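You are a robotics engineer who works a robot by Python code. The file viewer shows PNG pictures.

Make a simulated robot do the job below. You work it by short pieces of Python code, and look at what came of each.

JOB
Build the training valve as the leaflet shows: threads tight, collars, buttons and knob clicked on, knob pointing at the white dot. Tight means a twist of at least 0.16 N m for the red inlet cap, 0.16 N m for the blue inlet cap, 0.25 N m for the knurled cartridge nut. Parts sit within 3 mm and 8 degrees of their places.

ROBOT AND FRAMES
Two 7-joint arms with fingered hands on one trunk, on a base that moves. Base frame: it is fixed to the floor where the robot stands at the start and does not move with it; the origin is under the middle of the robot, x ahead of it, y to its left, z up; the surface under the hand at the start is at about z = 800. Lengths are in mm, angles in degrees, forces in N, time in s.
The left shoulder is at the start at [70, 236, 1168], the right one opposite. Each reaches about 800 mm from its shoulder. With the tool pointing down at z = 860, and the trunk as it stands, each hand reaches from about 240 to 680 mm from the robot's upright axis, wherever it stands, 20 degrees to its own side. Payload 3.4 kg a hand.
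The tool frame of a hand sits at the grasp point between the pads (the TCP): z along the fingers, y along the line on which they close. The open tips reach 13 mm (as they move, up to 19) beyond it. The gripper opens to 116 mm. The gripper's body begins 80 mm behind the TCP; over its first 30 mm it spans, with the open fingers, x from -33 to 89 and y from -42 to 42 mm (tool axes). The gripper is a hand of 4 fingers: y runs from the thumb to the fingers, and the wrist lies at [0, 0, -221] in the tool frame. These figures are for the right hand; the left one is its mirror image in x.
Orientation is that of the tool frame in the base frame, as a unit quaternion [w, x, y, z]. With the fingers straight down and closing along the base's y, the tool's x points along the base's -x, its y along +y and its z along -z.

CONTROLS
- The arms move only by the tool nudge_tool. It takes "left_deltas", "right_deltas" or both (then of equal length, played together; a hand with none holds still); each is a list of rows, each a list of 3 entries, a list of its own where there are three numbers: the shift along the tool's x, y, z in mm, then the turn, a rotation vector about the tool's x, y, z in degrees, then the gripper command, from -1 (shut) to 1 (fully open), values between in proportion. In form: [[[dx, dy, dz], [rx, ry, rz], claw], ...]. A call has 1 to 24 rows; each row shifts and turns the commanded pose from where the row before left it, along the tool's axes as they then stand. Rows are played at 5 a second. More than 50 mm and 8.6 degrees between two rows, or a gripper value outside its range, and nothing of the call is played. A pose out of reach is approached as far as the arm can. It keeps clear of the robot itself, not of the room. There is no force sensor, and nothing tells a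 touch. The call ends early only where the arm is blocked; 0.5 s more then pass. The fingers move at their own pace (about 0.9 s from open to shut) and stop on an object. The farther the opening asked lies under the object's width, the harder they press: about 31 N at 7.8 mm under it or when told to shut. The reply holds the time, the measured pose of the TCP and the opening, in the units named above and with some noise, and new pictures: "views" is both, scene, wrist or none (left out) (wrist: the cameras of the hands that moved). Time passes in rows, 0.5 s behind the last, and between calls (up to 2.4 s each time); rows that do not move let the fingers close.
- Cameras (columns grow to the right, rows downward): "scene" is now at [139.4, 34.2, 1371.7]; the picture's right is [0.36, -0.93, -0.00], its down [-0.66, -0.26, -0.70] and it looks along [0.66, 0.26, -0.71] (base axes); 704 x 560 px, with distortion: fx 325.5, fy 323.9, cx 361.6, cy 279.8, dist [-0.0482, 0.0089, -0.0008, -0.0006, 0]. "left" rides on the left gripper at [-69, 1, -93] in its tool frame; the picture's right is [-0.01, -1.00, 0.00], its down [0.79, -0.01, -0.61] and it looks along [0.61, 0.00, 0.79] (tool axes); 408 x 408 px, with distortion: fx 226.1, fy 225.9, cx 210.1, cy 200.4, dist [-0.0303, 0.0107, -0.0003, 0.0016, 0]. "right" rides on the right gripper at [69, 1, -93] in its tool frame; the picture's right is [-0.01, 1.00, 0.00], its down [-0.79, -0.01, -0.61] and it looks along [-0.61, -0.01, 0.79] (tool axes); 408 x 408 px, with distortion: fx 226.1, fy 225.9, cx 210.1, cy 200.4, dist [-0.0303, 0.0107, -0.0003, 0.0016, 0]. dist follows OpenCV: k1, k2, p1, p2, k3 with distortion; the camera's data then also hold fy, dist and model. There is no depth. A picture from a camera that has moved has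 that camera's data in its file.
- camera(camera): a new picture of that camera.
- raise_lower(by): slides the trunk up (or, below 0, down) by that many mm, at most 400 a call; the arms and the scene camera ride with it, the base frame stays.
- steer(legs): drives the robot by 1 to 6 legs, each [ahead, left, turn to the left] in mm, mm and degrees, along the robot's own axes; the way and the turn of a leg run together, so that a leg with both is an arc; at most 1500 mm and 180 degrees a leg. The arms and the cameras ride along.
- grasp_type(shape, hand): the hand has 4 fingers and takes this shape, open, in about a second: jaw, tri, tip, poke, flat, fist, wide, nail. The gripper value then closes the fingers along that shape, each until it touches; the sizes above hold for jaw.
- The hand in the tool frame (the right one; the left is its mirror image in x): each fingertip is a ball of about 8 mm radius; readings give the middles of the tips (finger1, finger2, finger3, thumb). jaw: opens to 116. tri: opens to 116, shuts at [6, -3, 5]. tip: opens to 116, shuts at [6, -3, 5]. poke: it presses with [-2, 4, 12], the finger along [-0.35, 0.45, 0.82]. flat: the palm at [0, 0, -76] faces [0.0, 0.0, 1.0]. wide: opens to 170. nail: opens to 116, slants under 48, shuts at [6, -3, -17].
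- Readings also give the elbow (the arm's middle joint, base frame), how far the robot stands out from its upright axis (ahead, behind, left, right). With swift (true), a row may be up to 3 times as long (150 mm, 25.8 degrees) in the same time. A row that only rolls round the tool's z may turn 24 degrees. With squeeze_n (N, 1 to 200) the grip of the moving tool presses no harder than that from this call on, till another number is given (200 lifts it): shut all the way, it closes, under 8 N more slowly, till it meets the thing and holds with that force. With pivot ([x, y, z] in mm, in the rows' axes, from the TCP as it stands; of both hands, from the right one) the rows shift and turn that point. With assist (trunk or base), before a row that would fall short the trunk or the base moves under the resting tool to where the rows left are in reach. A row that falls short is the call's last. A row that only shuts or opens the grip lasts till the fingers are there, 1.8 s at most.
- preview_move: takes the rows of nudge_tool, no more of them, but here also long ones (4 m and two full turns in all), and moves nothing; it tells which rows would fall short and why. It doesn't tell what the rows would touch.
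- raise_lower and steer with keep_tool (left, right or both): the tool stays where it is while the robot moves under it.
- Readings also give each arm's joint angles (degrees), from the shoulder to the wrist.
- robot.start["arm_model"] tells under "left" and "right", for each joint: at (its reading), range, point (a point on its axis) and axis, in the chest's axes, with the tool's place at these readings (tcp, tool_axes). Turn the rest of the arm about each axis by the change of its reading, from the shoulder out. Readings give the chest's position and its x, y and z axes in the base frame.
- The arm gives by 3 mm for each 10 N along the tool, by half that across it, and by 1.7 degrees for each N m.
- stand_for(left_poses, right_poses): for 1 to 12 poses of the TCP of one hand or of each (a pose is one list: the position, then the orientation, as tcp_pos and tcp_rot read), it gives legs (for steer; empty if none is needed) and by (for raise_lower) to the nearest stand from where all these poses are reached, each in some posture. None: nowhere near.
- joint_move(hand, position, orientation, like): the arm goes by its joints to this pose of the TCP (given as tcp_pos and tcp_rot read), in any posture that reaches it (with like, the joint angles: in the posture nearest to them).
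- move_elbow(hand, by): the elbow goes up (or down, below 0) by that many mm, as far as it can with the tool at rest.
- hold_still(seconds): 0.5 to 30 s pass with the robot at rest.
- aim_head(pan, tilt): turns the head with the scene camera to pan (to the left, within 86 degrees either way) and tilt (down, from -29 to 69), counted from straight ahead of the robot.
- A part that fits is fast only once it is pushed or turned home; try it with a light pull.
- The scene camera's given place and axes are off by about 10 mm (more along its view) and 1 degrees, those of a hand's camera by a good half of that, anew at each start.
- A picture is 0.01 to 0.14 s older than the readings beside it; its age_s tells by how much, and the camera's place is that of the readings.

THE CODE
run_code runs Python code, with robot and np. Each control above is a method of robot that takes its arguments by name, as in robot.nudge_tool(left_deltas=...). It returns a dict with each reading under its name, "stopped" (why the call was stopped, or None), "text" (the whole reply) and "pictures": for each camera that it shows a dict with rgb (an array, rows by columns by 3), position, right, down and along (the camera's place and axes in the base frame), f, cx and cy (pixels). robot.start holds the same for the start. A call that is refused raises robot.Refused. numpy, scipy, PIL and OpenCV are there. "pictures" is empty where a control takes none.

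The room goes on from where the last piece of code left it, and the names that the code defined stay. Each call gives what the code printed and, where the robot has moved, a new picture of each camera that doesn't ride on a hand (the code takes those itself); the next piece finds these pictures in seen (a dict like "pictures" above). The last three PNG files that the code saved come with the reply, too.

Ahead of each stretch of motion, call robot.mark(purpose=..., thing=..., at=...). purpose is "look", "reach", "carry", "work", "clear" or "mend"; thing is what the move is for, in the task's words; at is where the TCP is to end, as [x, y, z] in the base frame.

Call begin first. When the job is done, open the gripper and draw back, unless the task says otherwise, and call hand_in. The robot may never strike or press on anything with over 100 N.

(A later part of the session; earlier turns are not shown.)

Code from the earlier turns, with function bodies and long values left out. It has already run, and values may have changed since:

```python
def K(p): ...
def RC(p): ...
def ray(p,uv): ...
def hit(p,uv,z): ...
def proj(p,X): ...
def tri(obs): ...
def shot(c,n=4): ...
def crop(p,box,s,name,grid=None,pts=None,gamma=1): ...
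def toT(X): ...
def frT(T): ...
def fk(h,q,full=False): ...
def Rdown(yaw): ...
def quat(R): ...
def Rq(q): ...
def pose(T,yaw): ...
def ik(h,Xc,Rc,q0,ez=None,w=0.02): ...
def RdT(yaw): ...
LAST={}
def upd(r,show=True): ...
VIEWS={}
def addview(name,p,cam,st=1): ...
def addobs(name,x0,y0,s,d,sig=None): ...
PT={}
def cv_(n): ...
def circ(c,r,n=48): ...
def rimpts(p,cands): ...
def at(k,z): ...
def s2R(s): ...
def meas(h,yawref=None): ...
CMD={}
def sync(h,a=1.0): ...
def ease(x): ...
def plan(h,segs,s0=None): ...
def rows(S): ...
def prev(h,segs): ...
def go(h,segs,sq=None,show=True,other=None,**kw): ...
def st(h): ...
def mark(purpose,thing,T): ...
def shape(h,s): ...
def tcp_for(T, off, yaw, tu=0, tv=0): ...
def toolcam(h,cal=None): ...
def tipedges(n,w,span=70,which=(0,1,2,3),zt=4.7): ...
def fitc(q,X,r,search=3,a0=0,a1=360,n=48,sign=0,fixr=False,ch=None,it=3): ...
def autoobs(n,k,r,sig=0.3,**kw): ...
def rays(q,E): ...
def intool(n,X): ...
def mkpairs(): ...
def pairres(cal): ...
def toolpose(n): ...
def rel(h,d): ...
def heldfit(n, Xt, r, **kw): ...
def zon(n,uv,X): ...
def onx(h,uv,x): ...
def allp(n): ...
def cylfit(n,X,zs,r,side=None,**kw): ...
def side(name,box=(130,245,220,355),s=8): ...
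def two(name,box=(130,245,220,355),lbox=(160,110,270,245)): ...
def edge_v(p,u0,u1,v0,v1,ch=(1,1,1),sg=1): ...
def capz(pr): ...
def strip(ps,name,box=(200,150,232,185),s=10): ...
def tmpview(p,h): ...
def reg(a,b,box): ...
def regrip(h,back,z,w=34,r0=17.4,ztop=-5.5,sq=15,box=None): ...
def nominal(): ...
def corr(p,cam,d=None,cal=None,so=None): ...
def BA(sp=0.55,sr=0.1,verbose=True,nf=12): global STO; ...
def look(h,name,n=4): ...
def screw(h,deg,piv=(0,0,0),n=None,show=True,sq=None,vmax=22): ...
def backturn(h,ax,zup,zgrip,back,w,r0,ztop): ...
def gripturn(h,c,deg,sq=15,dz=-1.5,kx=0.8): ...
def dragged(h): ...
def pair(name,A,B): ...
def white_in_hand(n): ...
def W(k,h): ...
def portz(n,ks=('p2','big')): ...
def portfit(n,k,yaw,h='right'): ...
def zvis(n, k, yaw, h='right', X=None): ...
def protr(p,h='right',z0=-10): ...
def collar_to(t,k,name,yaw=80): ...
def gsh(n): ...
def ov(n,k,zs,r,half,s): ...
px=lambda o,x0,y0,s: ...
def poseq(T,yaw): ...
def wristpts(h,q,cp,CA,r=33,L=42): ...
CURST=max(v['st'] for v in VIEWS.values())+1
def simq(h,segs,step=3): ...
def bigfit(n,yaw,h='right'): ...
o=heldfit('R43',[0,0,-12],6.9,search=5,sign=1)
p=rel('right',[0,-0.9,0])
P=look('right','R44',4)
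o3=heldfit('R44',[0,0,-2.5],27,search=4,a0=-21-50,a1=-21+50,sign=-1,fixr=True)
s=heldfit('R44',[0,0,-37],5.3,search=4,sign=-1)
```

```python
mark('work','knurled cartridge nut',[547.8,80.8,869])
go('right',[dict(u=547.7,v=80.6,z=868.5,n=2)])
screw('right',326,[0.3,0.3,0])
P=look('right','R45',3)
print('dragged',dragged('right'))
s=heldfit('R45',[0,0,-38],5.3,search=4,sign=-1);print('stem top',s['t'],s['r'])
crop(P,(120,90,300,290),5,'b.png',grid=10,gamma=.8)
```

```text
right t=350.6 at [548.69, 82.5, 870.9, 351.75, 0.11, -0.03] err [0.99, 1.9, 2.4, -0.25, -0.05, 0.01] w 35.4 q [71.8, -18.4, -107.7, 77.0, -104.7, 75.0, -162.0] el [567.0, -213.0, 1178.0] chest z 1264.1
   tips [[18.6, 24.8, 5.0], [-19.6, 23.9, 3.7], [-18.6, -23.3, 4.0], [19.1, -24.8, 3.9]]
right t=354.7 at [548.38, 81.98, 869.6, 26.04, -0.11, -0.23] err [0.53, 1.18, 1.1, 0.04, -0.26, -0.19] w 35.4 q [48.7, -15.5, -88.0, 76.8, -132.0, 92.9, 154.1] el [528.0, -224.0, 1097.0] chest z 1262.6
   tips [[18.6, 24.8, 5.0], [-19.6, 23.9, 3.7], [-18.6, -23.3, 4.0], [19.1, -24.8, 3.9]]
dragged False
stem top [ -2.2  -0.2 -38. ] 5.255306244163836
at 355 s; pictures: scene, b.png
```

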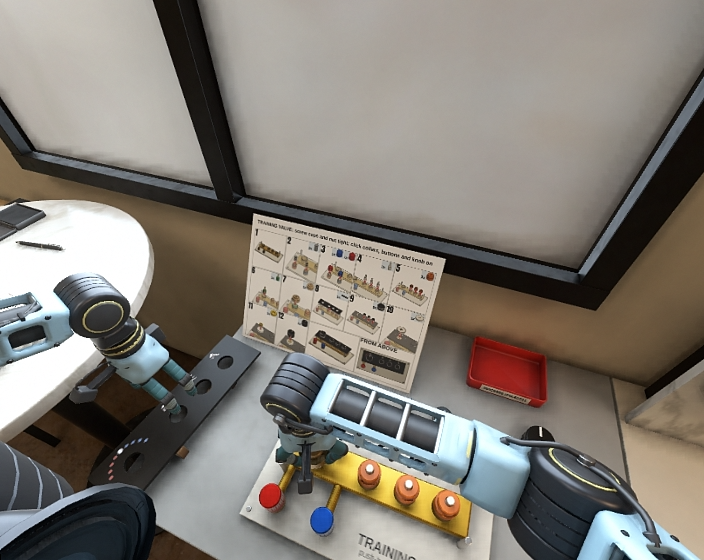

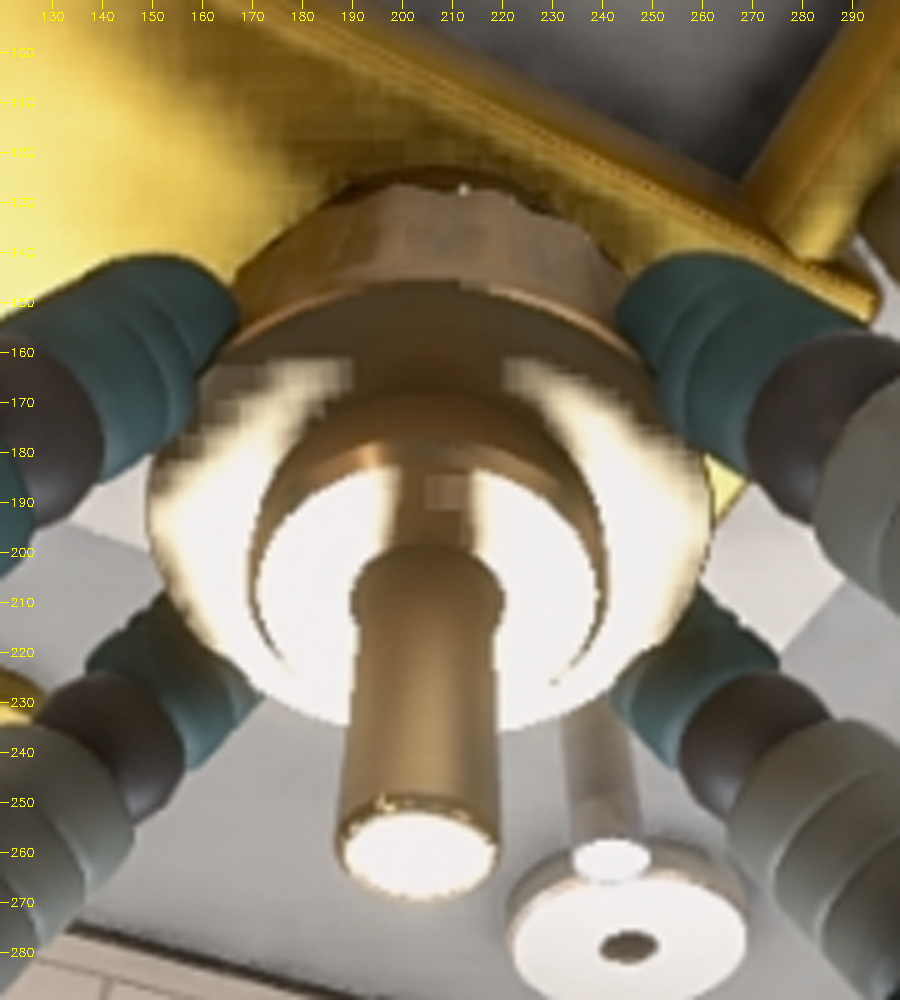

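```python
ax=[547.8,81.0]
def nutstroke(zg,back=315,deg=315,sq=16):
    go('right',[dict(w=52,n=1),dict(u=ax[0],v=ax[1],z=zg+7,n=2)],show=False)
    screw('right',-back,show=False)
    go('right',[dict(z=zg,n=2)],show=False)
    p=shot('right',3);n=tmpview(p,'right')
    o=heldfit(n,[0,0,-2.5],27,search=4,a0=-21-120,a1=-21+120);s=heldfit(n,[0,0,zg-908],5.3,search=5,sign=-1)
    print('flange',o['t'],round(o['r'],2),round(o['res'],2),'stem',s['t'],round(s['r'],2));st('right')
    return p,o
P,o=nutstroke(869.3)
crop(P,(120,90,300,290),5,'b.png',grid=10,gamma=.8,pts=o['E'])
```

```text
flange [-1.1 -1.1 -2.5] 27.15 0.12 stem [ -1.9  -1.5 -38.7] 5.22
right t=361.4 at [547.8, 81.88, 868.9, 340.71, 0.04, 0.11] err [0.0, 0.88, -0.4, -0.29, -0.12, 0.15] w 51.3 q [76.7, -20.2, -111.7, 76.8, -98.9, 70.7, -150.0] el [572.0, -206.0, 1195.0] chest z 1261.2
   tips [[18.7, 34.5, 5.2], [-18.9, 33.7, 3.7], [-19.0, -34.1, 3.6], [19.3, -33.7, 5.4]]
at 361 s; pictures: scene, b.png
```

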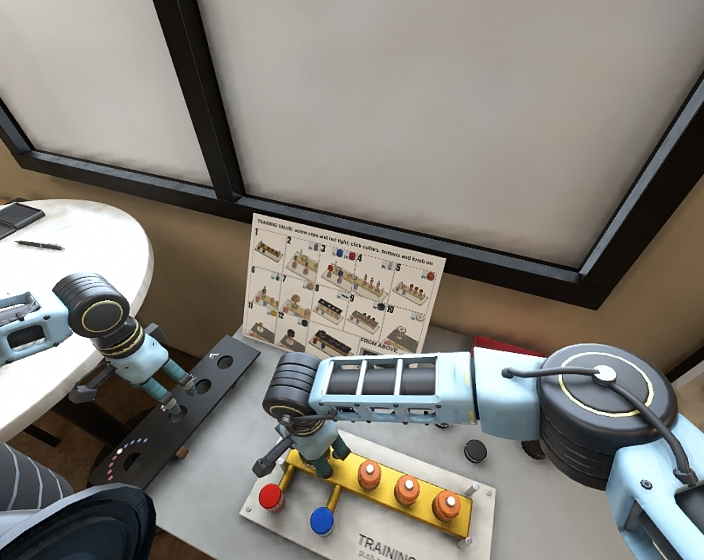

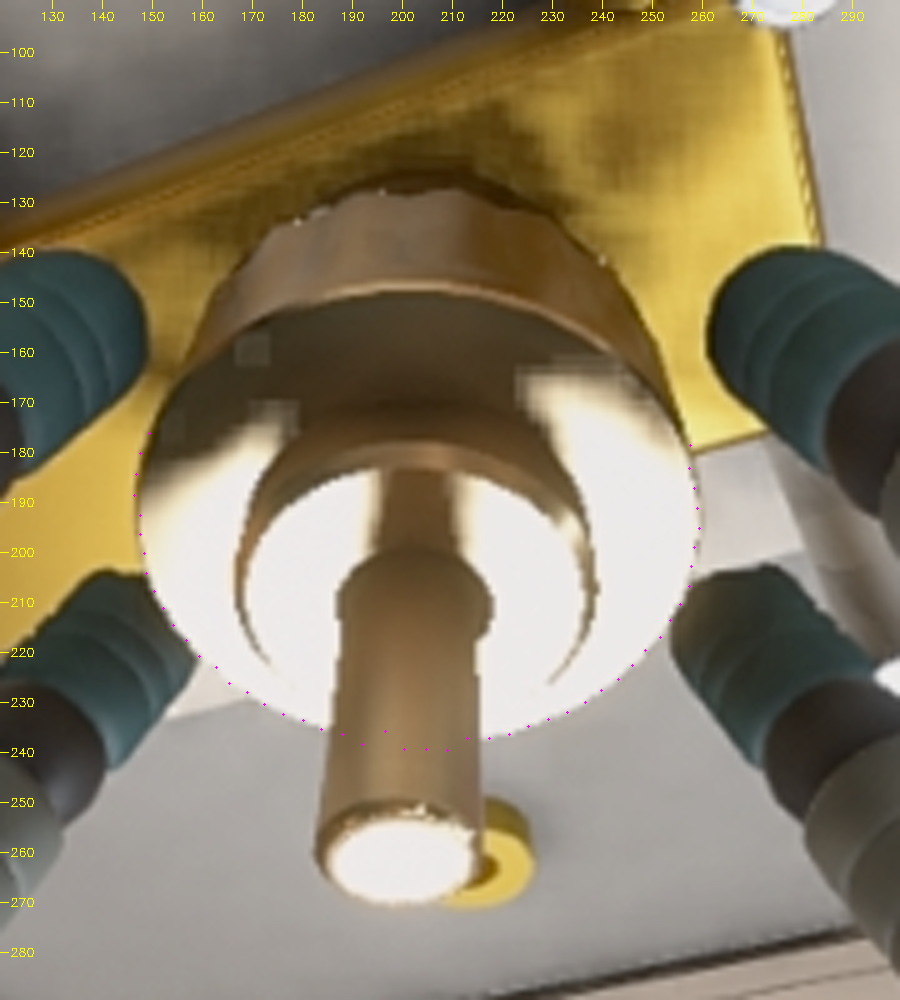

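```python
def nutgrip(o,deg=315,sq=16):
    global ax
    p=rel('right',[np.clip((o['t'][0]+0.3)*.8,-1.5,1.5),np.clip((o['t'][1]-0.1)*.9,-2,2),0]);ax=[p[0],p[1]]
    go('right',[dict(p=p,n=1),dict(w=0,n=1),dict(dz=-1.5,n=2)],sq=sq,show=False)
    z0=meas('right')[2];print('grip',LAST['right_fingertips'],np.round(meas('right'),1))
    screw('right',deg,[0.2,0.2,0])
    p=shot('right',3);s=heldfit(tmpview(p,'right'),[0,0,meas('right')[2]-908],5.3,search=5,sign=-1);print('dz',meas('right')[2]-z0,'stem px',s['uv'],'dragged',dragged('right'));return p
P=nutgrip(o)
if not dragged('right'):
    P,o=nutstroke(868.0);P=nutgrip(o)
crop(P,(120,90,300,290),5,'b.png',grid=10,gamma=.8)
```

```text
grip [[19.0, 27.4, 4.4], [-18.8, 23.4, 3.3], [-19.3, -22.8, 3.9], [18.7, -25.0, 4.4]] [548.6  80.1 866.9 340.7   0.1   0.1]
right t=367.2 at [548.45, 82.17, 866.6, 25.94, 0.23, 0.01] err [0.27, 2.26, -1.2, -0.06, 0.07, 0.05] w 35.9 q [48.5, -15.0, -88.2, 77.0, -131.9, 92.1, 154.1] el [528.0, -226.0, 1092.0] chest z 1263.7
   tips [[18.9, 26.9, 3.9], [-18.8, 23.4, 3.3], [-19.3, -22.8, 3.9], [18.7, -25.0, 4.4]]
dz -0.2999999999999545 stem px [204.8 266.1] dragged False
flange [ 0.2  0.2 -2.5] 26.92 0.09 stem [ -0.2   0.  -40. ] 5.13
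right t=373.6 at [549.1, 81.91, 867.0, 340.94, 0.15, 0.07] err [1.06, 2.17, -1.0, -0.06, -0.01, 0.11] w 52.7 q [76.5, -19.8, -111.7, 77.2, -99.2, 70.6, -150.2] el [574.0, -207.0, 1194.0] chest z 1262.1
   tips [[19.5, 34.0, 4.0], [-19.1, 33.4, 5.7], [-20.0, -33.7, 4.2], [19.2, -34.1, 4.5]]
grip [[18.6, 25.6, 3.7], [-18.3, 25.0, 4.3], [-18.5, -24.5, 3.6], [19.0, -26.2, 4.9]] [548.   81.4 866.3 340.9   0.1   0.1]
right t=379.4 at [547.86, 82.29, 864.9, 25.78, -0.0, 0.11] err [0.04, 2.19, -1.6, -0.22, -0.16, 0.16] w 36.8 q [47.9, -15.3, -87.7, 76.6, -132.6, 92.7, 153.9] el [526.0, -225.0, 1090.0] chest z 1264.1
   tips [[18.6, 25.6, 3.7], [-18.3, 25.0, 4.3], [-18.5, -24.5, 3.6], [20.1, -24.9, 3.4]]
dz -1.3999999999999773 stem px [202.9 268.8] dragged False
at 379 s; pictures: scene, b.png
```

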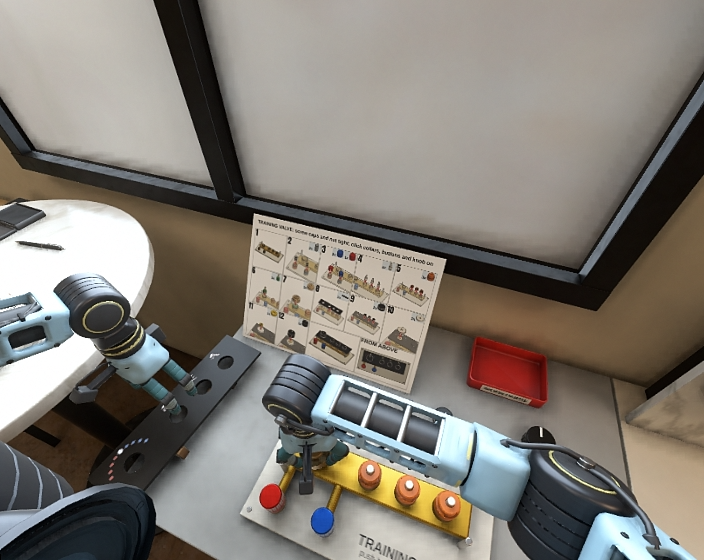

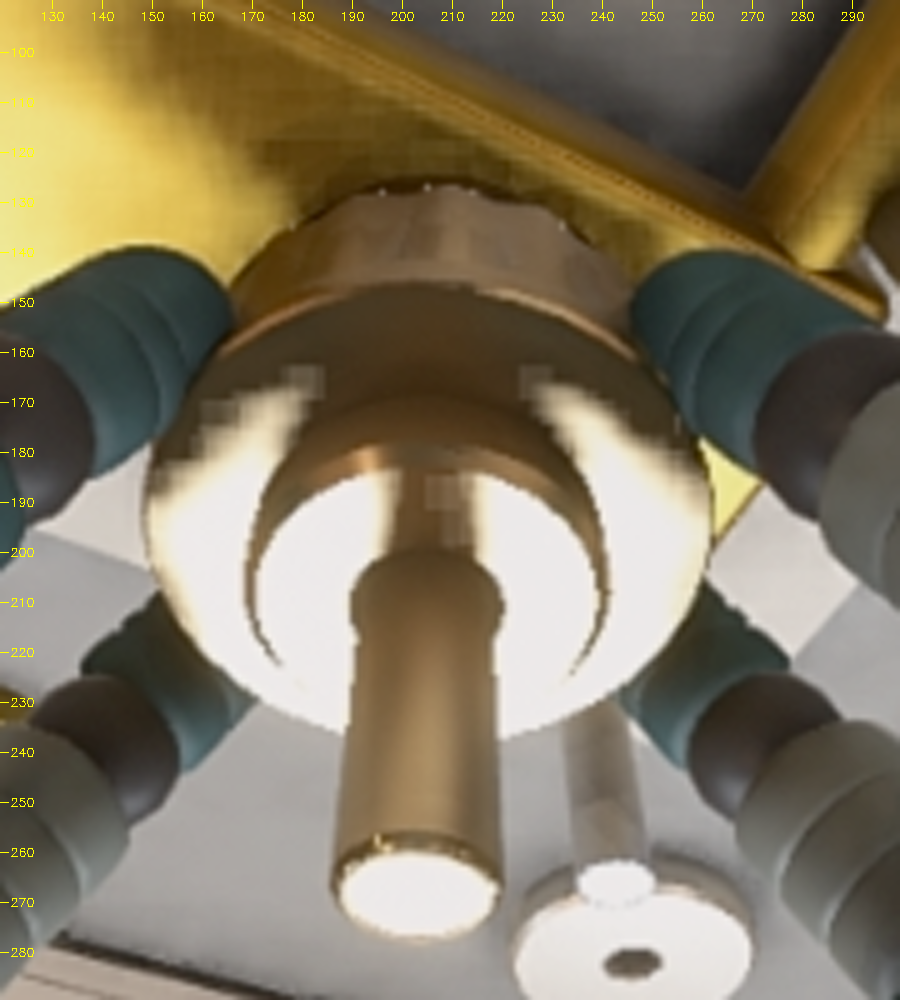

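```python
zg=866.7
for i in range(2):
    P,o=nutstroke(zg);P=nutgrip(o);zg-=1.3
    if dragged('right'): break
crop(P,(120,90,300,290),5,'b.png',grid=10,gamma=.8)
```

```text
flange [-0.1  0.1 -2.5] 27.06 0.14 stem [ -1.1  -0.3 -41.3] 5.08
right t=385.8 at [548.59, 81.69, 864.9, 340.94, 0.0, 0.0] err [0.91, 1.75, -1.8, -0.06, -0.16, 0.04] w 51.5 q [76.5, -20.1, -112.0, 76.8, -99.1, 70.5, -150.2] el [571.0, -204.0, 1194.0] chest z 1262.2
   tips [[18.6, 34.0, 4.9], [-18.7, 34.4, 4.1], [-19.1, -34.0, 4.5], [19.4, -33.9, 5.8]]
grip [[18.8, 26.8, 5.3], [-18.7, 26.0, 4.5], [-18.9, -24.7, 4.6], [19.4, -25.4, 3.6]] [548.1  81.8 865.2 340.9   0.    0. ]
right t=391.5 at [549.05, 81.5, 864.5, 26.09, 0.0, -0.11] err [1.38, 1.35, -0.7, 0.09, -0.15, -0.07] w 37.2 q [47.1, -15.4, -87.3, 76.4, -133.6, 92.9, 153.2] el [521.0, -223.0, 1090.0] chest z 1263.0
   tips [[19.7, 26.7, 3.8], [-18.7, 26.0, 4.5], [-18.9, -24.7, 4.6], [19.4, -25.4, 3.6]]
dz -0.7000000000000455 stem px [204.1 273. ] dragged False
flange [-0.2  0.1 -2.5] 26.96 0.13 stem [ -1.1  -0.1 -42.6] 4.99
right t=398.0 at [547.43, 80.1, 865.1, 340.94, 0.11, -0.04] err [-0.1, 0.11, -0.3, -0.06, -0.05, 0.0] w 52.5 q [75.5, -19.8, -111.5, 76.9, -100.3, 71.0, -150.3] el [568.0, -209.0, 1192.0] chest z 1262.0
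   tips [[19.1, 34.7, 4.1], [-19.2, 35.4, 3.7], [-18.0, -34.4, 3.5], [17.8, -34.0, 3.9]]
grip [[19.3, 26.0, 3.7], [-18.1, 24.8, 4.1], [-18.3, -23.6, 4.5], [19.0, -24.9, 3.6]] [547.3  79.9 864.4 340.9   0.2  -0.1]
right t=403.8 at [549.89, 81.71, 864.2, 29.22, 0.48, -0.31] err [2.27, 1.52, 0.3, 3.22, 0.33, -0.27] w 36.4 q [47.7, -15.0, -87.8, 77.2, -133.3, 92.4, 150.7] el [524.0, -225.0, 1089.0] chest z 1262.4
   tips [[18.6, 25.7, 4.8], [-18.1, 24.8, 4.1], [-18.7, -21.1, 3.7], [18.3, -26.5, 3.7]]
dz -0.1999999999999318 stem px [203.4 272.1] dragged True
at 404 s; pictures: scene, b.png
```

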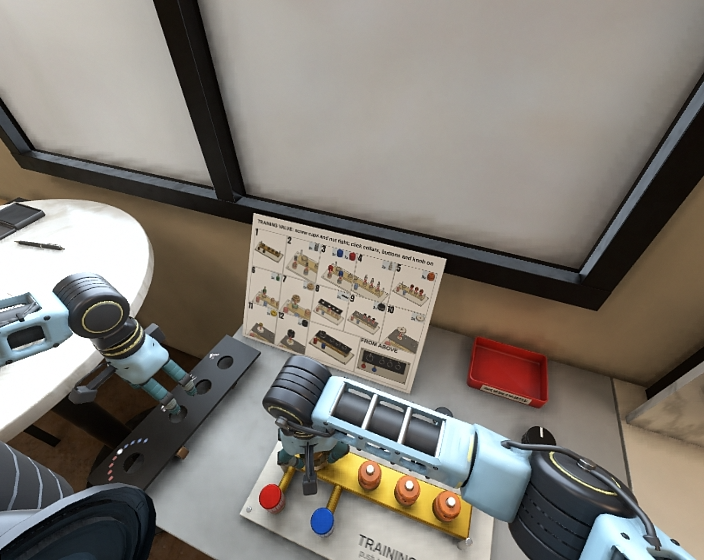

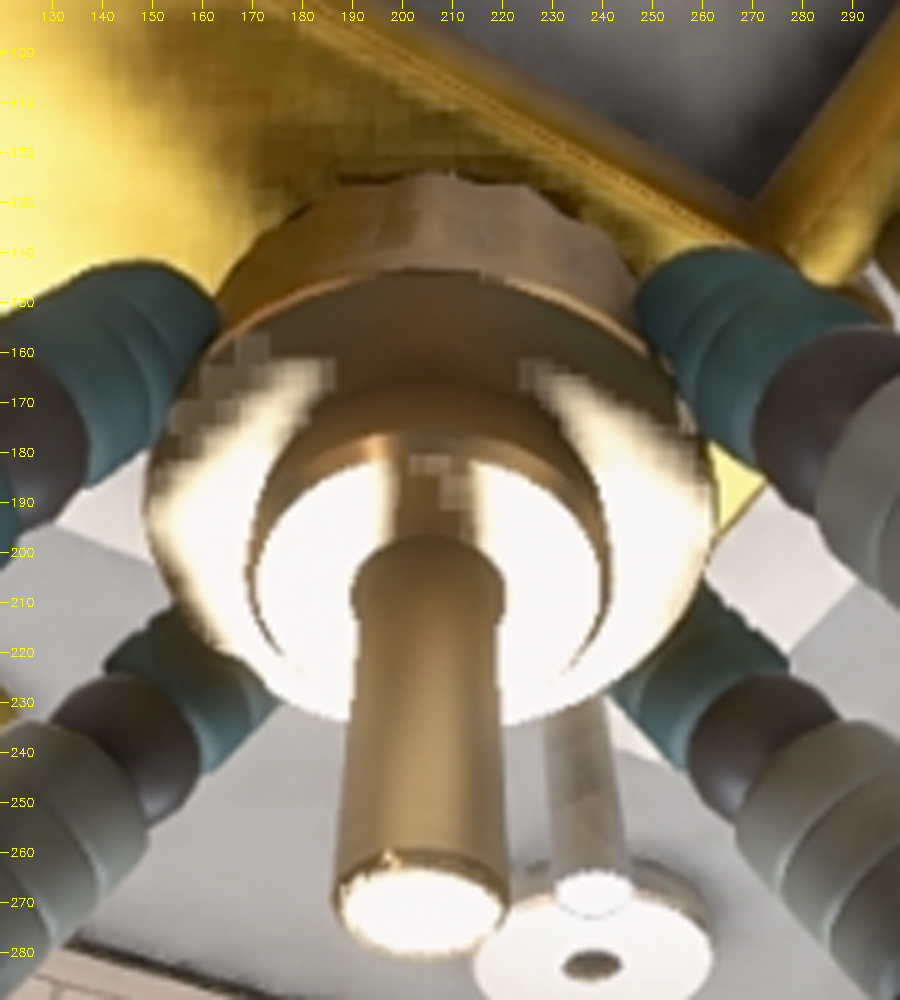

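```python
b3=W('btn3','right');print(b3)
segs=[dict(w=54,n=1),dict(z=945,n=7),dict(u=b3[0]+15,v=b3[1],yaw=70,w=50,n=18,ov=2),dict(z=858,n=8,ov=7)]
prev('right',segs);simq('right',segs)
prev('right',[dict(u=b3[0],v=b3[1],yaw=70,z=850,n=18)])
```

```text
[ 418.1 -412.3  815.8]
25 rows; max 43.9 3.8
right hand would fall short: row 16, 17, 18, 19, 20, 21, 22 (row 16: joint 4 at its end (1 is at the shoulder); short by 34.0 mm and 3.0 degrees; the last pose is in reach with the trunk moved by 50.0 mm; with assist the robot looks for a place from which the rows are in reach)
right fingertips at the last pose, as now bent (base frame): [[527.0, -245.0, 856.0], [529.0, -207.0, 857.0], [574.0, -206.0, 857.0], [579.0, -243.0, 857.0]]
3 [548.0, 80.0, 879.0, 26.0] [48.0, -15.0, -86.0, 79.0, -133.0, 95.0, 154.0] 0.0 [526.0, -224.0, 1093.0]
6 [548.0, 80.0, 930.0, 26.0] [51.0, -15.0, -82.0, 84.0, -130.0, 102.0, 156.0] 0.0 [536.0, -222.0, 1106.0]
9 [540.0, 47.0, 945.0, 29.0] [52.0, -9.0, -81.0, 95.0, -128.0, 106.0, 156.0] 0.0 [544.0, -251.0, 1102.0]
12 [519.0, -43.0, 945.0, 37.0] [50.0, 9.0, -82.0, 118.0, -126.0, 107.0, 153.0] 0.0 [546.0, -338.0, 1090.0]
15 [490.0, -166.0, 945.0, 48.0] [49.0, 38.0, -83.0, 143.0, -125.0, 103.0, 140.0] 0.0 [511.0, -466.0, 1112.0]
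18 [462.0, -289.0, 942.0, 59.0] [1.0, 49.0, -33.0, 144.0, -128.0, 115.0, 94.0] 45.1 [361.0, -518.0, 1074.0]
21 [441.0, -379.0, 902.0, 67.0] [-36.0, 125.0, -20.0, 144.0, -115.0, 31.0, 92.0] 34.4 [442.0, -550.0, 1369.0]
24 [433.0, -412.0, 861.0, 70.0] [-48.0, 131.0, -25.0, 144.0, -161.0, 28.0, 130.0] 6.5 [474.0, -537.0, 1358.0]
25 [433.0, -412.0, 858.0, 70.0] [-50.0, 132.0, -24.0, 144.0, -164.0, 28.0, 133.0] 4.4 [481.0, -533.0, 1355.0]
18 rows; max 44.2 3.8
right hand would fall short: row 12, 13, 14, 15, 16, 17 (row 12: joint 4 at its end (1 is at the shoulder); short by 30.0 mm and 3.0 degrees; the last pose is in reach with the trunk moved by 50.0 mm; with assist the robot looks for a place from which the rows are in reach)
right fingertips at the last pose, as now bent (base frame): [[513.0, -250.0, 844.0], [514.0, -212.0, 845.0], [559.0, -211.0, 845.0], [565.0, -248.0, 845.0]]
at 404 s; pictures: scene
```

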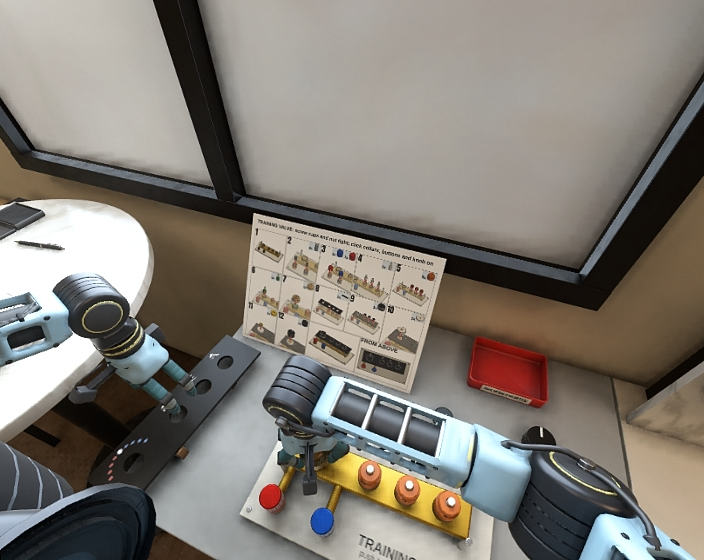

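```python
mark('clear','knurled cartridge nut',[548,81,944])
go('right',[dict(w=54,n=1),dict(n=1)],show=False)
r=upd(robot.raise_lower(by=80,keep_tool='left'),False);print(r['stopped'])
CMD['right'][2]+=80
for h in CMD: st(h)
for h in CMD: sync(h)
CMD['right'][4:6]=0;CMD['left'][4:6]=0
segs=[dict(u=b3[0]+15,v=b3[1],yaw=70,w=50,n=18),dict(z=858,n=8,ov=7)]
prev('right',segs);simq('right',segs)
```

```text
None
left t=406.9 at [528.54, 361.38, 926.7, -186.18, 0.25, 0.06] err [0.65, -0.25, -3.2, 0.11, -0.11, 0.03] w 80.7 q [83.1, 104.6, -122.9, 119.0, 69.5, -55.3, -75.4] el [290.0, 421.0, 1333.0] chest z 1343.1
   tips [[-18.9, 46.9, 5.4], [18.5, 48.2, 4.8], [19.6, -47.8, 5.3], [-19.0, -47.5, 4.9]]
right t=406.9 at [547.27, 81.34, 941.8, 25.94, 0.35, -0.22] err [-0.34, 1.15, -2.1, -0.06, 0.2, -0.17] w 54.4 q [46.8, -15.2, -87.3, 76.7, -134.2, 92.9, 153.2] el [520.0, -224.0, 1171.0] chest z 1343.1
   tips [[18.9, 35.5, 4.9], [-18.7, 34.3, 3.5], [-19.3, -34.8, 4.0], [18.4, -35.3, 4.3]]
19 rows; max 44.0 3.8
right hand would fall short: row 12, 13 (row 12: joint 4 at its end (1 is at the shoulder); short by 31.0 mm and 3.0 degrees; another posture of the arm reaches the last pose; with assist the robot looks for a place from which the rows are in reach)
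right fingertips at the last pose, as now bent (base frame): [[520.0, -245.0, 853.0], [519.0, -207.0, 854.0], [589.0, -206.0, 854.0], [590.0, -243.0, 854.0]]
3 [540.0, 48.0, 942.0, 29.0] [46.0, -8.0, -88.0, 86.0, -134.0, 94.0, 153.0] 0.0 [527.0, -256.0, 1161.0]
6 [519.0, -42.0, 942.0, 37.0] [47.0, 11.0, -91.0, 109.0, -133.0, 95.0, 149.0] 0.0 [532.0, -347.0, 1156.0]
9 [490.0, -165.0, 942.0, 48.0] [48.0, 38.0, -96.0, 133.0, -136.0, 89.0, 138.0] 0.0 [504.0, -469.0, 1187.0]
12 [462.0, -289.0, 939.0, 59.0] [-4.0, 65.0, -50.0, 144.0, -147.0, 86.0, 99.0] 6.2 [341.0, -559.0, 1206.0]
15 [441.0, -379.0, 900.0, 67.0] [-9.0, 89.0, -55.0, 140.0, -148.0, 55.0, 92.0] 0.0 [343.0, -594.0, 1314.0]
18 [433.0, -412.0, 861.0, 70.0] [-12.0, 88.0, -57.0, 131.0, -150.0, 47.0, 87.0] 0.0 [340.0, -594.0, 1309.0]
19 [433.0, -412.0, 858.0, 70.0] [-12.0, 88.0, -57.0, 130.0, -150.0, 47.0, 87.0] 0.0 [339.0, -593.0, 1306.0]
at 407 s; pictures: scene
```

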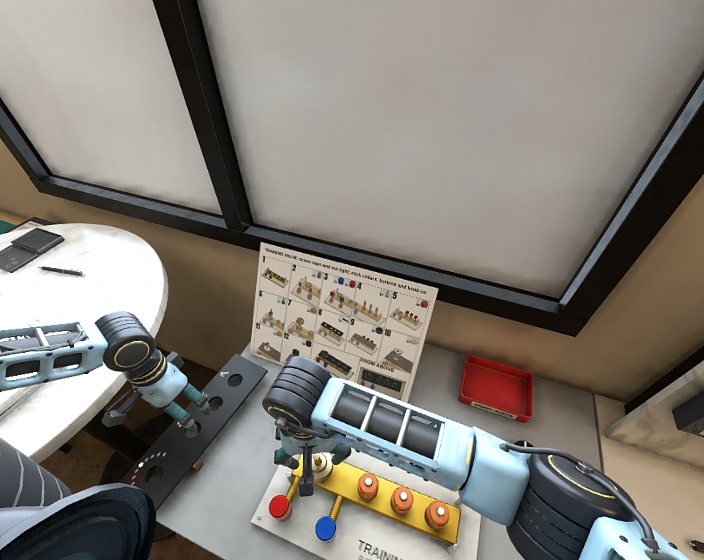

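```python
segs=[dict(v=b3[1],yaw=70,w=50,n=18),dict(z=915,n=6,ov=15),dict(u=b3[0]+10,n=11,ov=2),dict(z=858,n=9,ov=9)]
simq('right',segs,2)
Rw=rows(plan('right',segs));txt=robot.preview_move(right_deltas=Rw)['text'];print(txt)
if 'every row is in reach' in txt:
    mark('reach','black button',[b3[0]+10,b3[1],858])
    go('right',segs)
    P=look('right','R46',4);crop(P,(0,0,408,408),2,'a.png',grid=20,gamma=.8)
```

```text
2 [547.0, 66.0, 942.0, 27.0] [47.0, -12.0, -87.0, 80.0, -134.0, 93.0, 152.0] 0.0 [525.0, -238.0, 1165.0]
4 [547.0, 24.0, 940.0, 31.0] [47.0, -3.0, -88.0, 91.0, -133.0, 94.0, 150.0] 0.0 [533.0, -281.0, 1159.0]
6 [547.0, -42.0, 928.0, 37.0] [47.0, 11.0, -90.0, 104.0, -133.0, 92.0, 145.0] 0.0 [534.0, -347.0, 1158.0]
8 [545.0, -123.0, 917.0, 44.0] [48.0, 28.0, -92.0, 116.0, -133.0, 87.0, 135.0] 0.0 [521.0, -425.0, 1172.0]
10 [527.0, -208.0, 913.0, 52.0] [48.0, 47.0, -96.0, 128.0, -135.0, 81.0, 124.0] 0.0 [486.0, -502.0, 1204.0]
12 [496.0, -289.0, 901.0, 59.0] [47.0, 66.0, -101.0, 135.0, -140.0, 70.0, 111.0] 0.0 [429.0, -559.0, 1245.0]
14 [463.0, -355.0, 882.0, 65.0] [43.0, 80.0, -106.0, 135.0, -146.0, 58.0, 99.0] 0.0 [379.0, -585.0, 1283.0]
16 [438.0, -397.0, 865.0, 69.0] [40.0, 86.0, -109.0, 132.0, -150.0, 49.0, 92.0] 0.0 [353.0, -593.0, 1305.0]
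18 [428.0, -412.0, 858.0, 70.0] [39.0, 88.0, -110.0, 130.0, -152.0, 45.0, 90.0] 0.0 [347.0, -594.0, 1310.0]
18 [428.0, -412.0, 858.0, 70.0] [39.0, 88.0, -110.0, 130.0, -152.0, 45.0, 90.0] 0.0 [347.0, -594.0, 1310.0]
every row is in reach
right fingertips at the last pose, as now bent (base frame): [[516.0, -247.0, 853.0], [515.0, -209.0, 854.0], [585.0, -208.0, 854.0], [586.0, -245.0, 854.0]]
right t=411.3 at [429.47, -412.03, 860.4, 70.03, 0.2, -0.16] err [1.38, 0.24, 2.4, 0.03, 0.2, -0.16] w 51.1 q [37.3, 88.4, -107.4, 130.8, -151.9, 45.5, 89.8] el [345.0, -598.0, 1311.0] chest z 1343.6
   tips [[19.3, 33.0, 4.3], [-19.2, 33.3, 3.8], [-19.0, -32.9, 3.4], [19.4, -33.0, 4.5]]
at 411 s; pictures: scene, a.png
```

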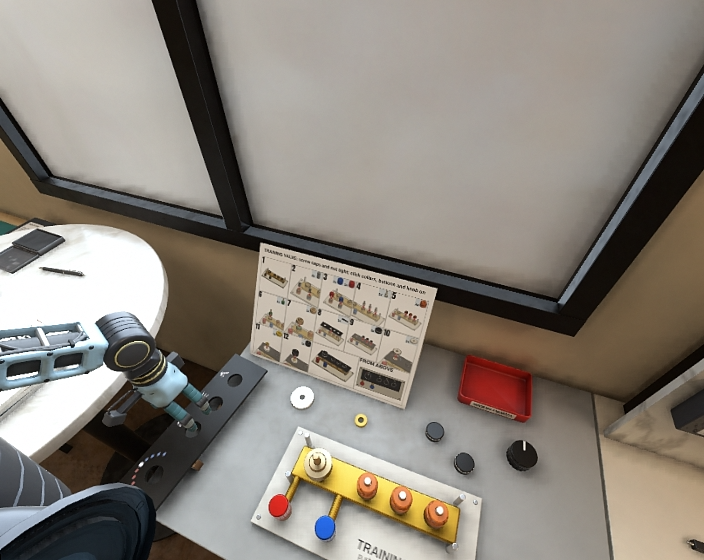

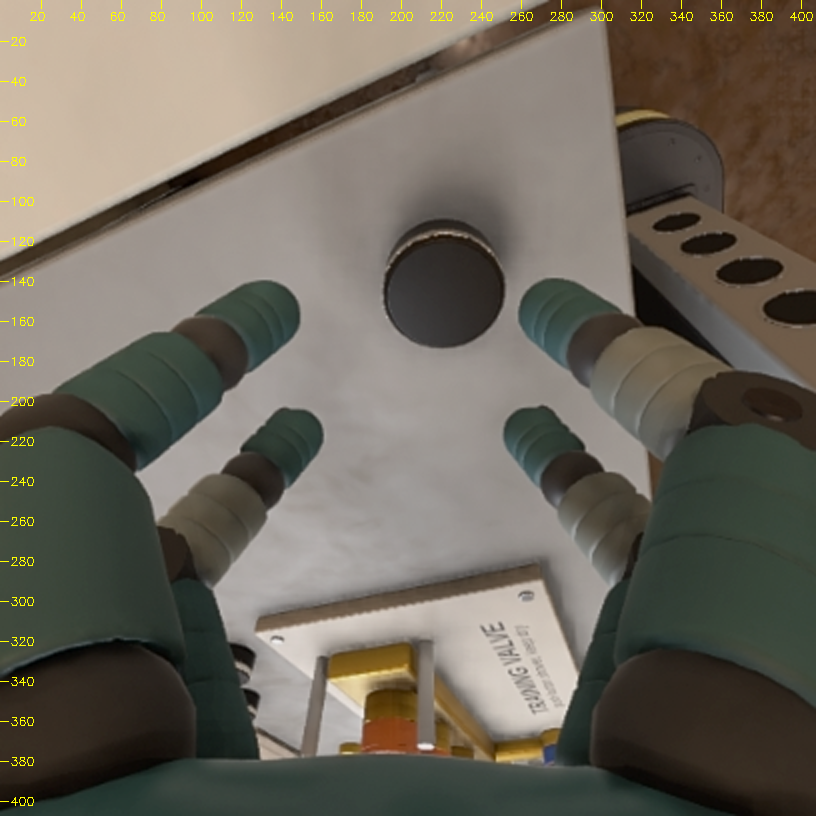

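```python
PL=look('left','L46',6);S=shot('scene',8);addview('S7',S,'scene',CURST)
H={'h1':[515.5,362.7],'h2':[579.8,355.5],'h3':[645,348.2]}
for n in ('L45','L46'):
  for zt in (836,837.6,839):
    cs=[]
    for k,v in H.items():
        o=fitc(n,frT([*v,zt]),18.5,search=5,a0=180-100,a1=180+100);cs.append(o['T']);
        if zt==837.6: print(n,k,o['T'],round(o['r'],2),round(o['res'],2),intool(n,o['c']))
    cs=np.array(cs);print(zt,np.linalg.norm(np.diff(cs,axis=0),axis=1))
E=np.vstack([fitc('L46',frT([*v,837.6]),18.5,search=5,a0=180-100,a1=180+100)['E'] for v in H.values()])
crop(PL,(130,0,310,280),4,'c.png',grid=20,gamma=.55,pts=E)
crop(S,(245,410,485,560),6,'a.png')
```

```text
836 [65.8 66.2]
L45 h1 [516.2 362.6 837.6] 17.25 0.09 [-11.6   0.1  92. ]
L45 h2 [580.9 354.9 837.6] 17.09 0.1 [53.6  0.7 91.9]
L45 h3 [646.1 347.2 837.6] 17.26 0.13 [119.2   1.3  91.9]
837.6 [65.2 65.6]
839 [64.7 65.1]
836 [65.8 65.8]
L46 h1 [515.6 362.7 837.6] 17.23 0.09 [-11.8  -0.3  91.7]
L46 h2 [580.4 355.1 837.6] 17.2 0.1 [53.5  0.2 91.7]
L46 h3 [645.2 347.4 837.6] 17.07 0.12 [118.7   0.8  91.6]
837.6 [65.3 65.2]
839 [64.8 64.7]
at 411 s; pictures: c.png, a.png
```

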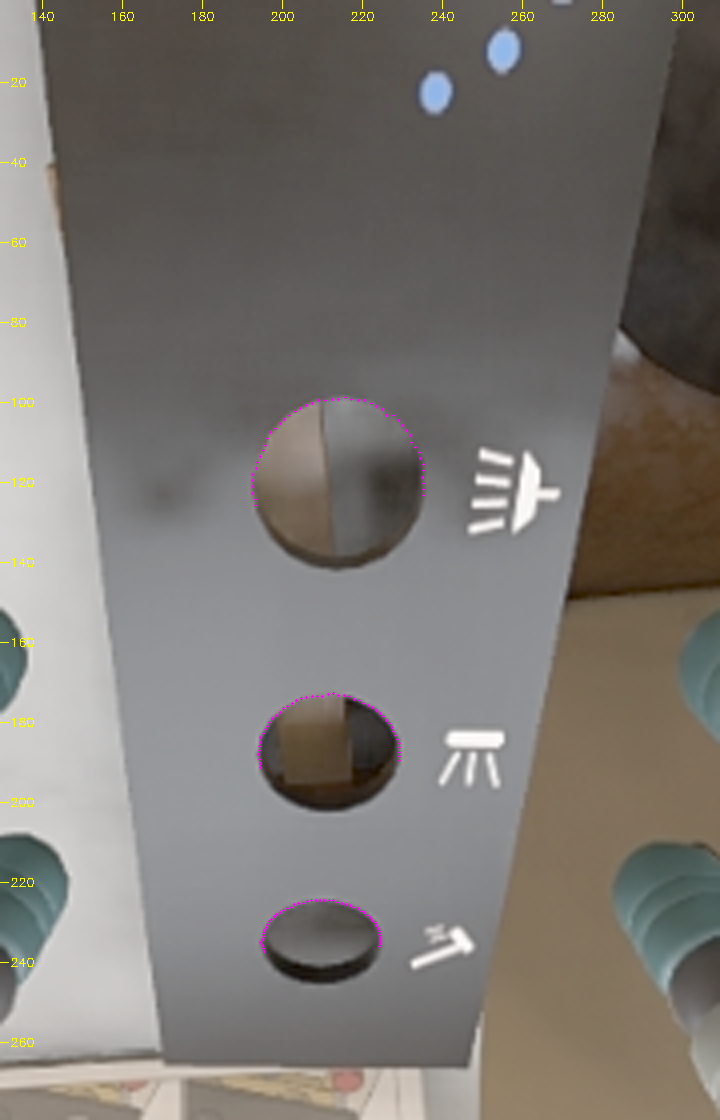

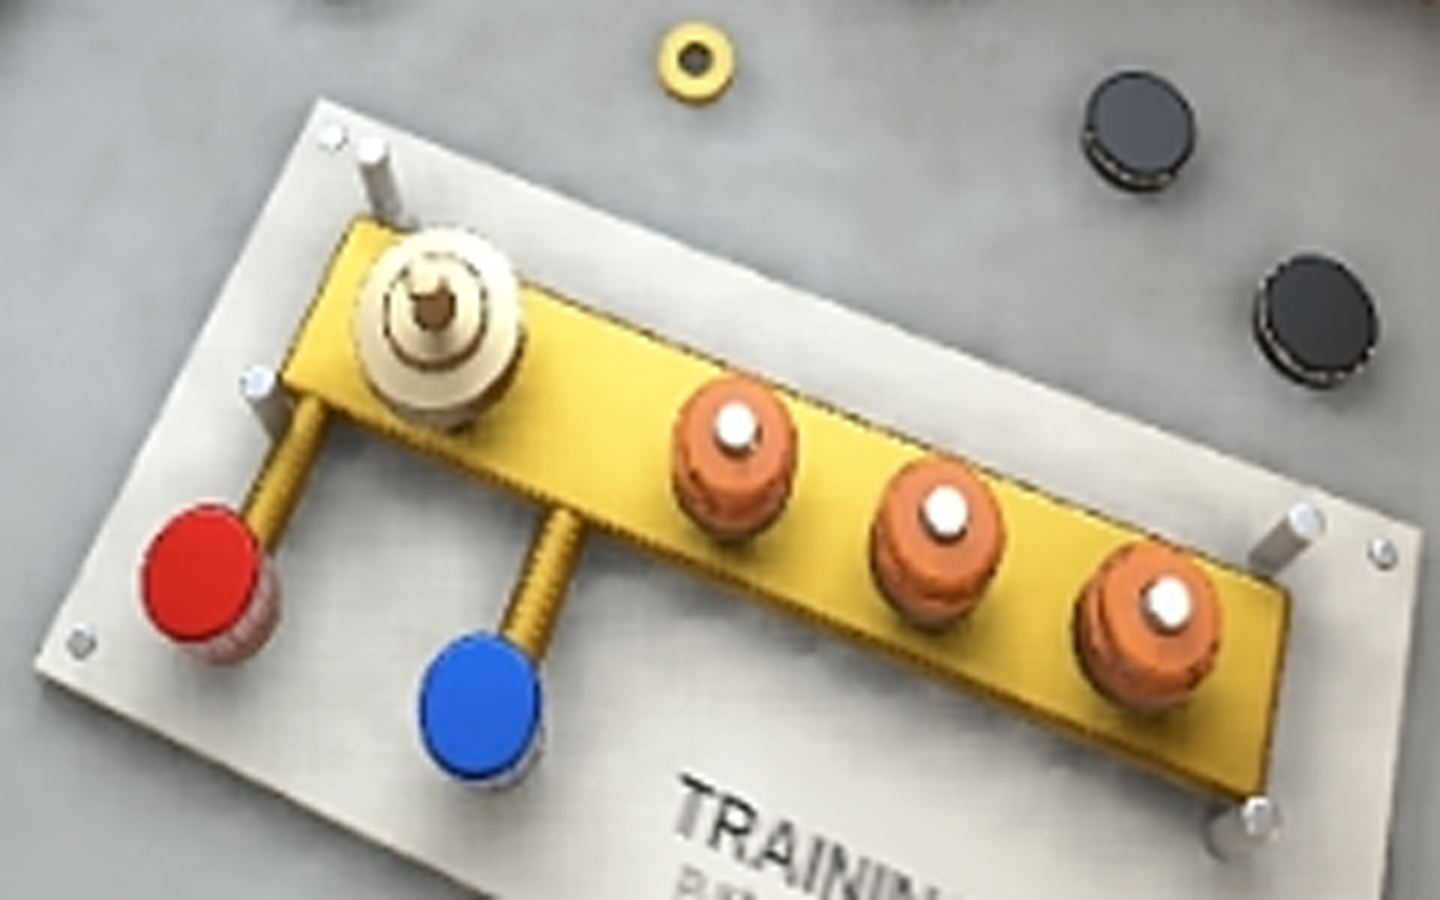

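```python
q=cv_('L46')
for X,Y in ((40,10),(163,1060),(674,10),(469,1064)):
    print(intool('L46',hit(q,np.array([130+X/4-.5,Y/4-.5]),838.2)))
p=rel('left',[2.3,-0.2,88.3]);print(p)
mark('reach','face plate',p)
go('left',[dict(u=p[0],v=p[1],dyaw=-0.48,w=116,n=5),dict(z=p[2],n=9,ov=5)])
PL=look('left','L47',5)
def platefit(n,z=2.5,show=True,x1=-14):
    out=[]
    for x in (x1,x1+65,x1+130):
        o=heldfit(n,[x,0,z],17.15,search=6,a0=-21-110,a1=-21+110);out.append(o)
        if show: print(o['t'],round(o['r'],2),round(o['res'],2))
    return out
oo=platefit('L47')
crop(PL,(0,0,408,408),2,'a.png',grid=20,gamma=.7,pts=np.vstack([o['E'] for o in oo]))
```

```text
[-85.2  48.1  91. ]
[172.4  51.3  90.7]
[-86.9 -49.8  91.4]
[173.6 -48.2  91.1]
[530.8 361.3 838.4]
left t=413.6 at [531.1, 363.81, 841.6, -186.76, 0.31, 0.28] err [0.25, 2.48, 3.2, -0.1, 0.31, 0.28] w 116.1 q [74.5, 86.4, -131.4, 103.5, 68.5, -36.2, -67.7] el [368.0, 420.0, 1315.0] chest z 1343.6
   tips [[-18.2, 65.8, 5.1], [19.5, 67.7, 4.7], [18.7, -66.3, 4.7], [-19.7, -65.6, 5.0]]
[-15.2   1.2   2.5] 17.03 0.1
[49.6  1.4  2.5] 17.06 0.07
[114.7   1.5   2.5] 16.93 0.17
at 414 s; pictures: scene, a.png
```

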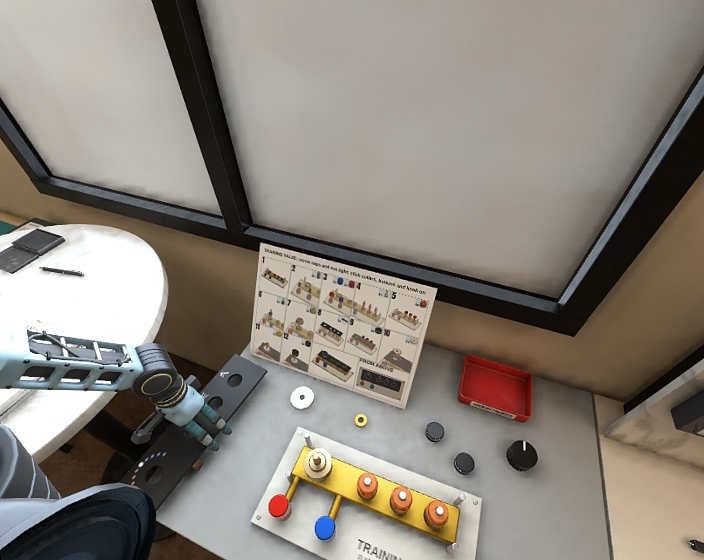

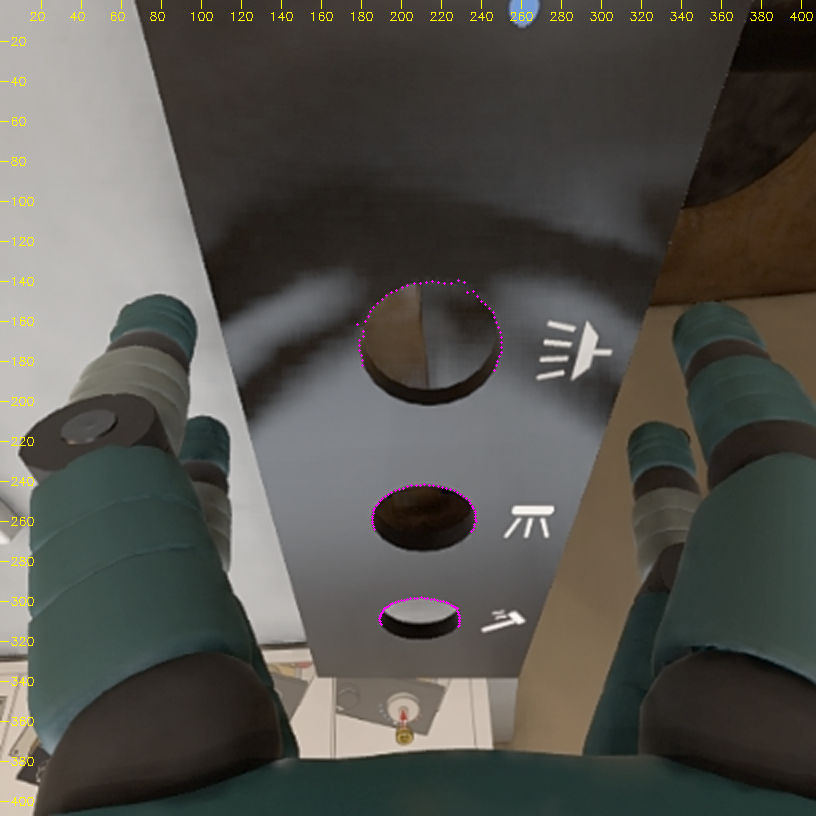

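```python
p=rel('left',[-0.5,1.3,0.3])
go('left',[dict(p=p,n=1),dict(w=0,n=1),dict(n=2)],sq=26)
PL=look('left','L48',4);oo=platefit('L48',x1=-15)
tp=np.array(LAST['left_fingertips']);assert abs(tp[:,1]).min()>48
mark('carry','face plate',[531,355,868])
go('left',[dict(dz=25,n=5)])
PL=look('left','L49',4);oo=platefit('L49',x1=-15)
crop(PL,(0,0,408,408),2,'a.png',grid=20,gamma=.7,pts=np.vstack([o['E'] for o in oo]))
```

```text
left t=415.0 at [529.46, 361.55, 840.0, -186.76, 0.28, 0.17] err [-0.73, 1.46, 1.9, -0.1, 0.28, 0.17] w 95.0 q [74.4, 86.3, -131.5, 103.7, 68.1, -36.1, -67.2] el [368.0, 420.0, 1315.0] chest z 1343.6
   tips [[-19.3, 55.5, 5.1], [19.4, 55.6, 4.5], [18.8, -55.7, 4.0], [-19.0, -54.7, 4.7]]
[-13.9   0.3   2.5] 17.25 0.08
[51.6  0.1  2.5] 17.29 0.08
[117.5  -0.    2.5] 17.19 0.17
left t=416.5 at [529.21, 360.36, 865.5, -186.76, 0.31, 0.28] err [-0.98, 0.27, 2.4, -0.1, 0.31, 0.28] w 93.9 q [76.3, 91.6, -128.6, 108.3, 68.1, -41.5, -69.6] el [344.0, 425.0, 1323.0] chest z 1343.8
   tips [[-19.3, 55.5, 5.1], [19.4, 55.6, 4.5], [19.3, -53.8, 5.0], [-19.0, -54.7, 4.7]]
[-15.6   1.    2.5] 15.82 0.25
[51.2  0.6  2.5] 17.2 0.08
[117.7   0.5   2.5] 16.89 0.74
at 417 s; pictures: scene, a.png
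```

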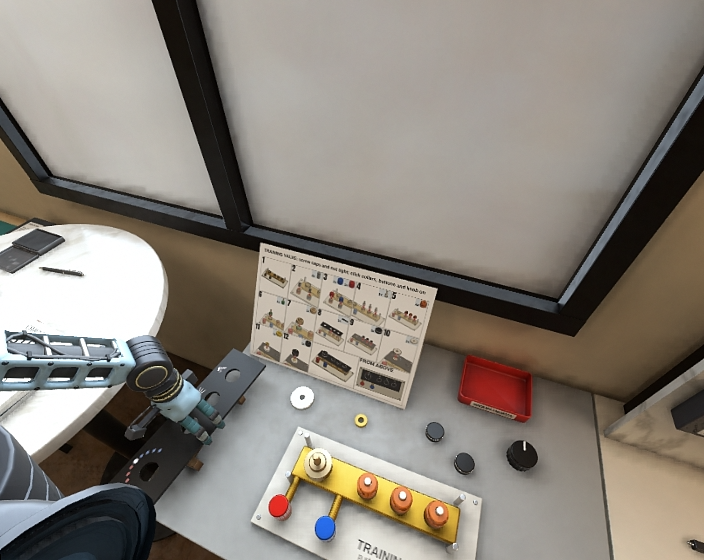

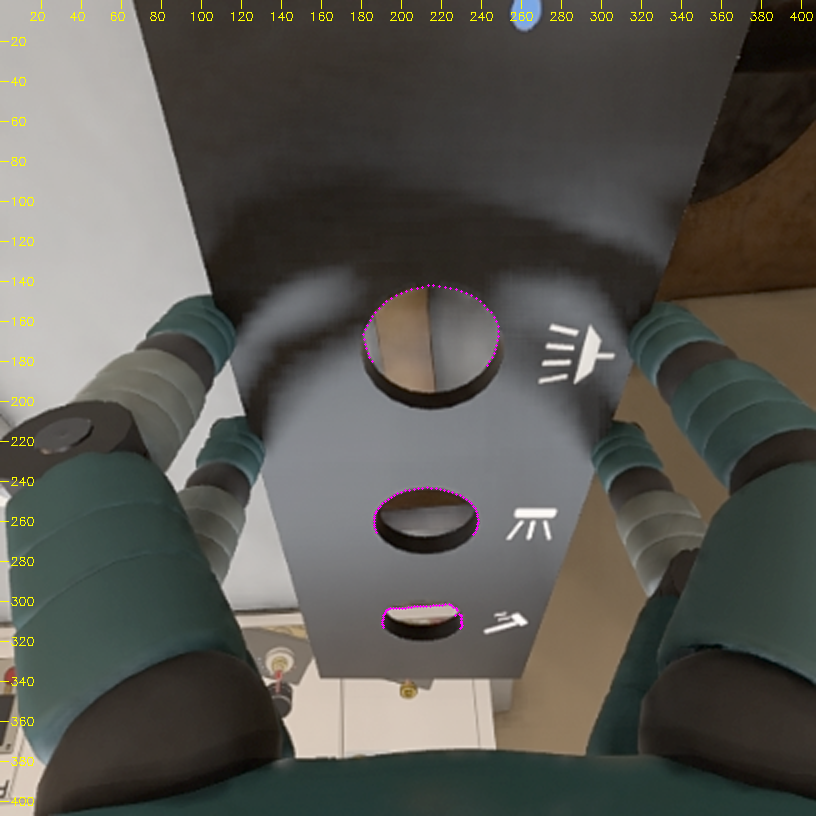

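```python
T=W('p1','left');p=tcp_for([547.0,T[1],918],[-14.3,0.4,7],-269.9);print(T,p)
segs=[dict(z=p[2],n=6),dict(u=p[0],v=p[1],n=21,ov=3),dict(yaw=-269.9,n=17,ov=18)]
simq('left',segs)
txt=robot.preview_move(left_deltas=rows(plan('left',segs)))['text'];print(txt)
assert 'every row is in reach' in txt
mark('carry','face plate',[p[0],p[1],876])
go('left',segs)
PL=look('left','L50',4);oo=platefit('L50',x1=-15)
S=shot('scene',4)
crop(PL,(0,0,408,408),2,'a.png',grid=20,gamma=.7,pts=np.vstack([o['E'] for o in oo]))
```

```text
[546.6 -18.4 854.9] [547.4 -32.7 925. ]
3 [530.0, 360.0, 894.0, -187.0] [78.0, 97.0, -125.0, 113.0, 69.0, -47.0, -73.0] 0.0 [323.0, 422.0, 1330.0]
6 [531.0, 341.0, 925.0, -187.0] [80.0, 101.0, -121.0, 120.0, 68.0, -54.0, -71.0] 0.0 [305.0, 421.0, 1334.0]
9 [533.0, 286.0, 925.0, -193.0] [79.0, 95.0, -123.0, 126.0, 62.0, -56.0, -63.0] 0.0 [331.0, 422.0, 1329.0]
12 [537.0, 207.0, 925.0, -210.0] [78.0, 82.0, -123.0, 132.0, 55.0, -59.0, -59.0] 0.0 [392.0, 415.0, 1316.0]
15 [541.0, 120.0, 925.0, -232.0] [76.0, 62.0, -122.0, 132.0, 53.0, -64.0, -61.0] 0.0 [475.0, 378.0, 1295.0]
18 [544.0, 41.0, 925.0, -253.0] [76.0, 43.0, -119.0, 127.0, 56.0, -68.0, -69.0] 0.0 [540.0, 317.0, 1277.0]
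21 [547.0, -13.0, 925.0, -267.0] [75.0, 31.0, -117.0, 122.0, 59.0, -69.0, -77.0] 0.0 [569.0, 266.0, 1267.0]
24 [547.0, -33.0, 925.0, -270.0] [74.0, 27.0, -116.0, 119.0, 60.0, -70.0, -79.0] 0.0 [577.0, 247.0, 1264.0]
24 [547.0, -33.0, 925.0, -270.0] [74.0, 27.0, -116.0, 119.0, 60.0, -70.0, -79.0] 0.0 [577.0, 247.0, 1264.0]
every row is in reach
left fingertips at the last pose, as now bent (base frame): [[463.0, 166.0, 920.0], [476.0, 131.0, 920.0], [578.0, 170.0, 920.0], [564.0, 206.0, 920.0]]
left t=422.2 at [546.66, -34.49, 926.3, -269.75, 0.09, 0.06] err [-0.76, -1.84, 1.3, 0.15, 0.09, 0.06] w 93.8 q [72.7, 27.6, -113.6, 120.2, 59.4, -72.2, -78.7] el [575.0, 247.0, 1252.0] chest z 1341.8
   tips [[-19.3, 55.5, 5.1], [19.4, 55.6, 4.5], [19.3, -53.8, 5.0], [-19.0, -54.7, 4.7]]
[-14.1   0.8   2.5] 17.08 0.09
[48.2 -0.5  2.5] 14.55 0.29
[115.3   0.3   2.5] 16.49 0.19
at 422 s; pictures: scene, a.png
```

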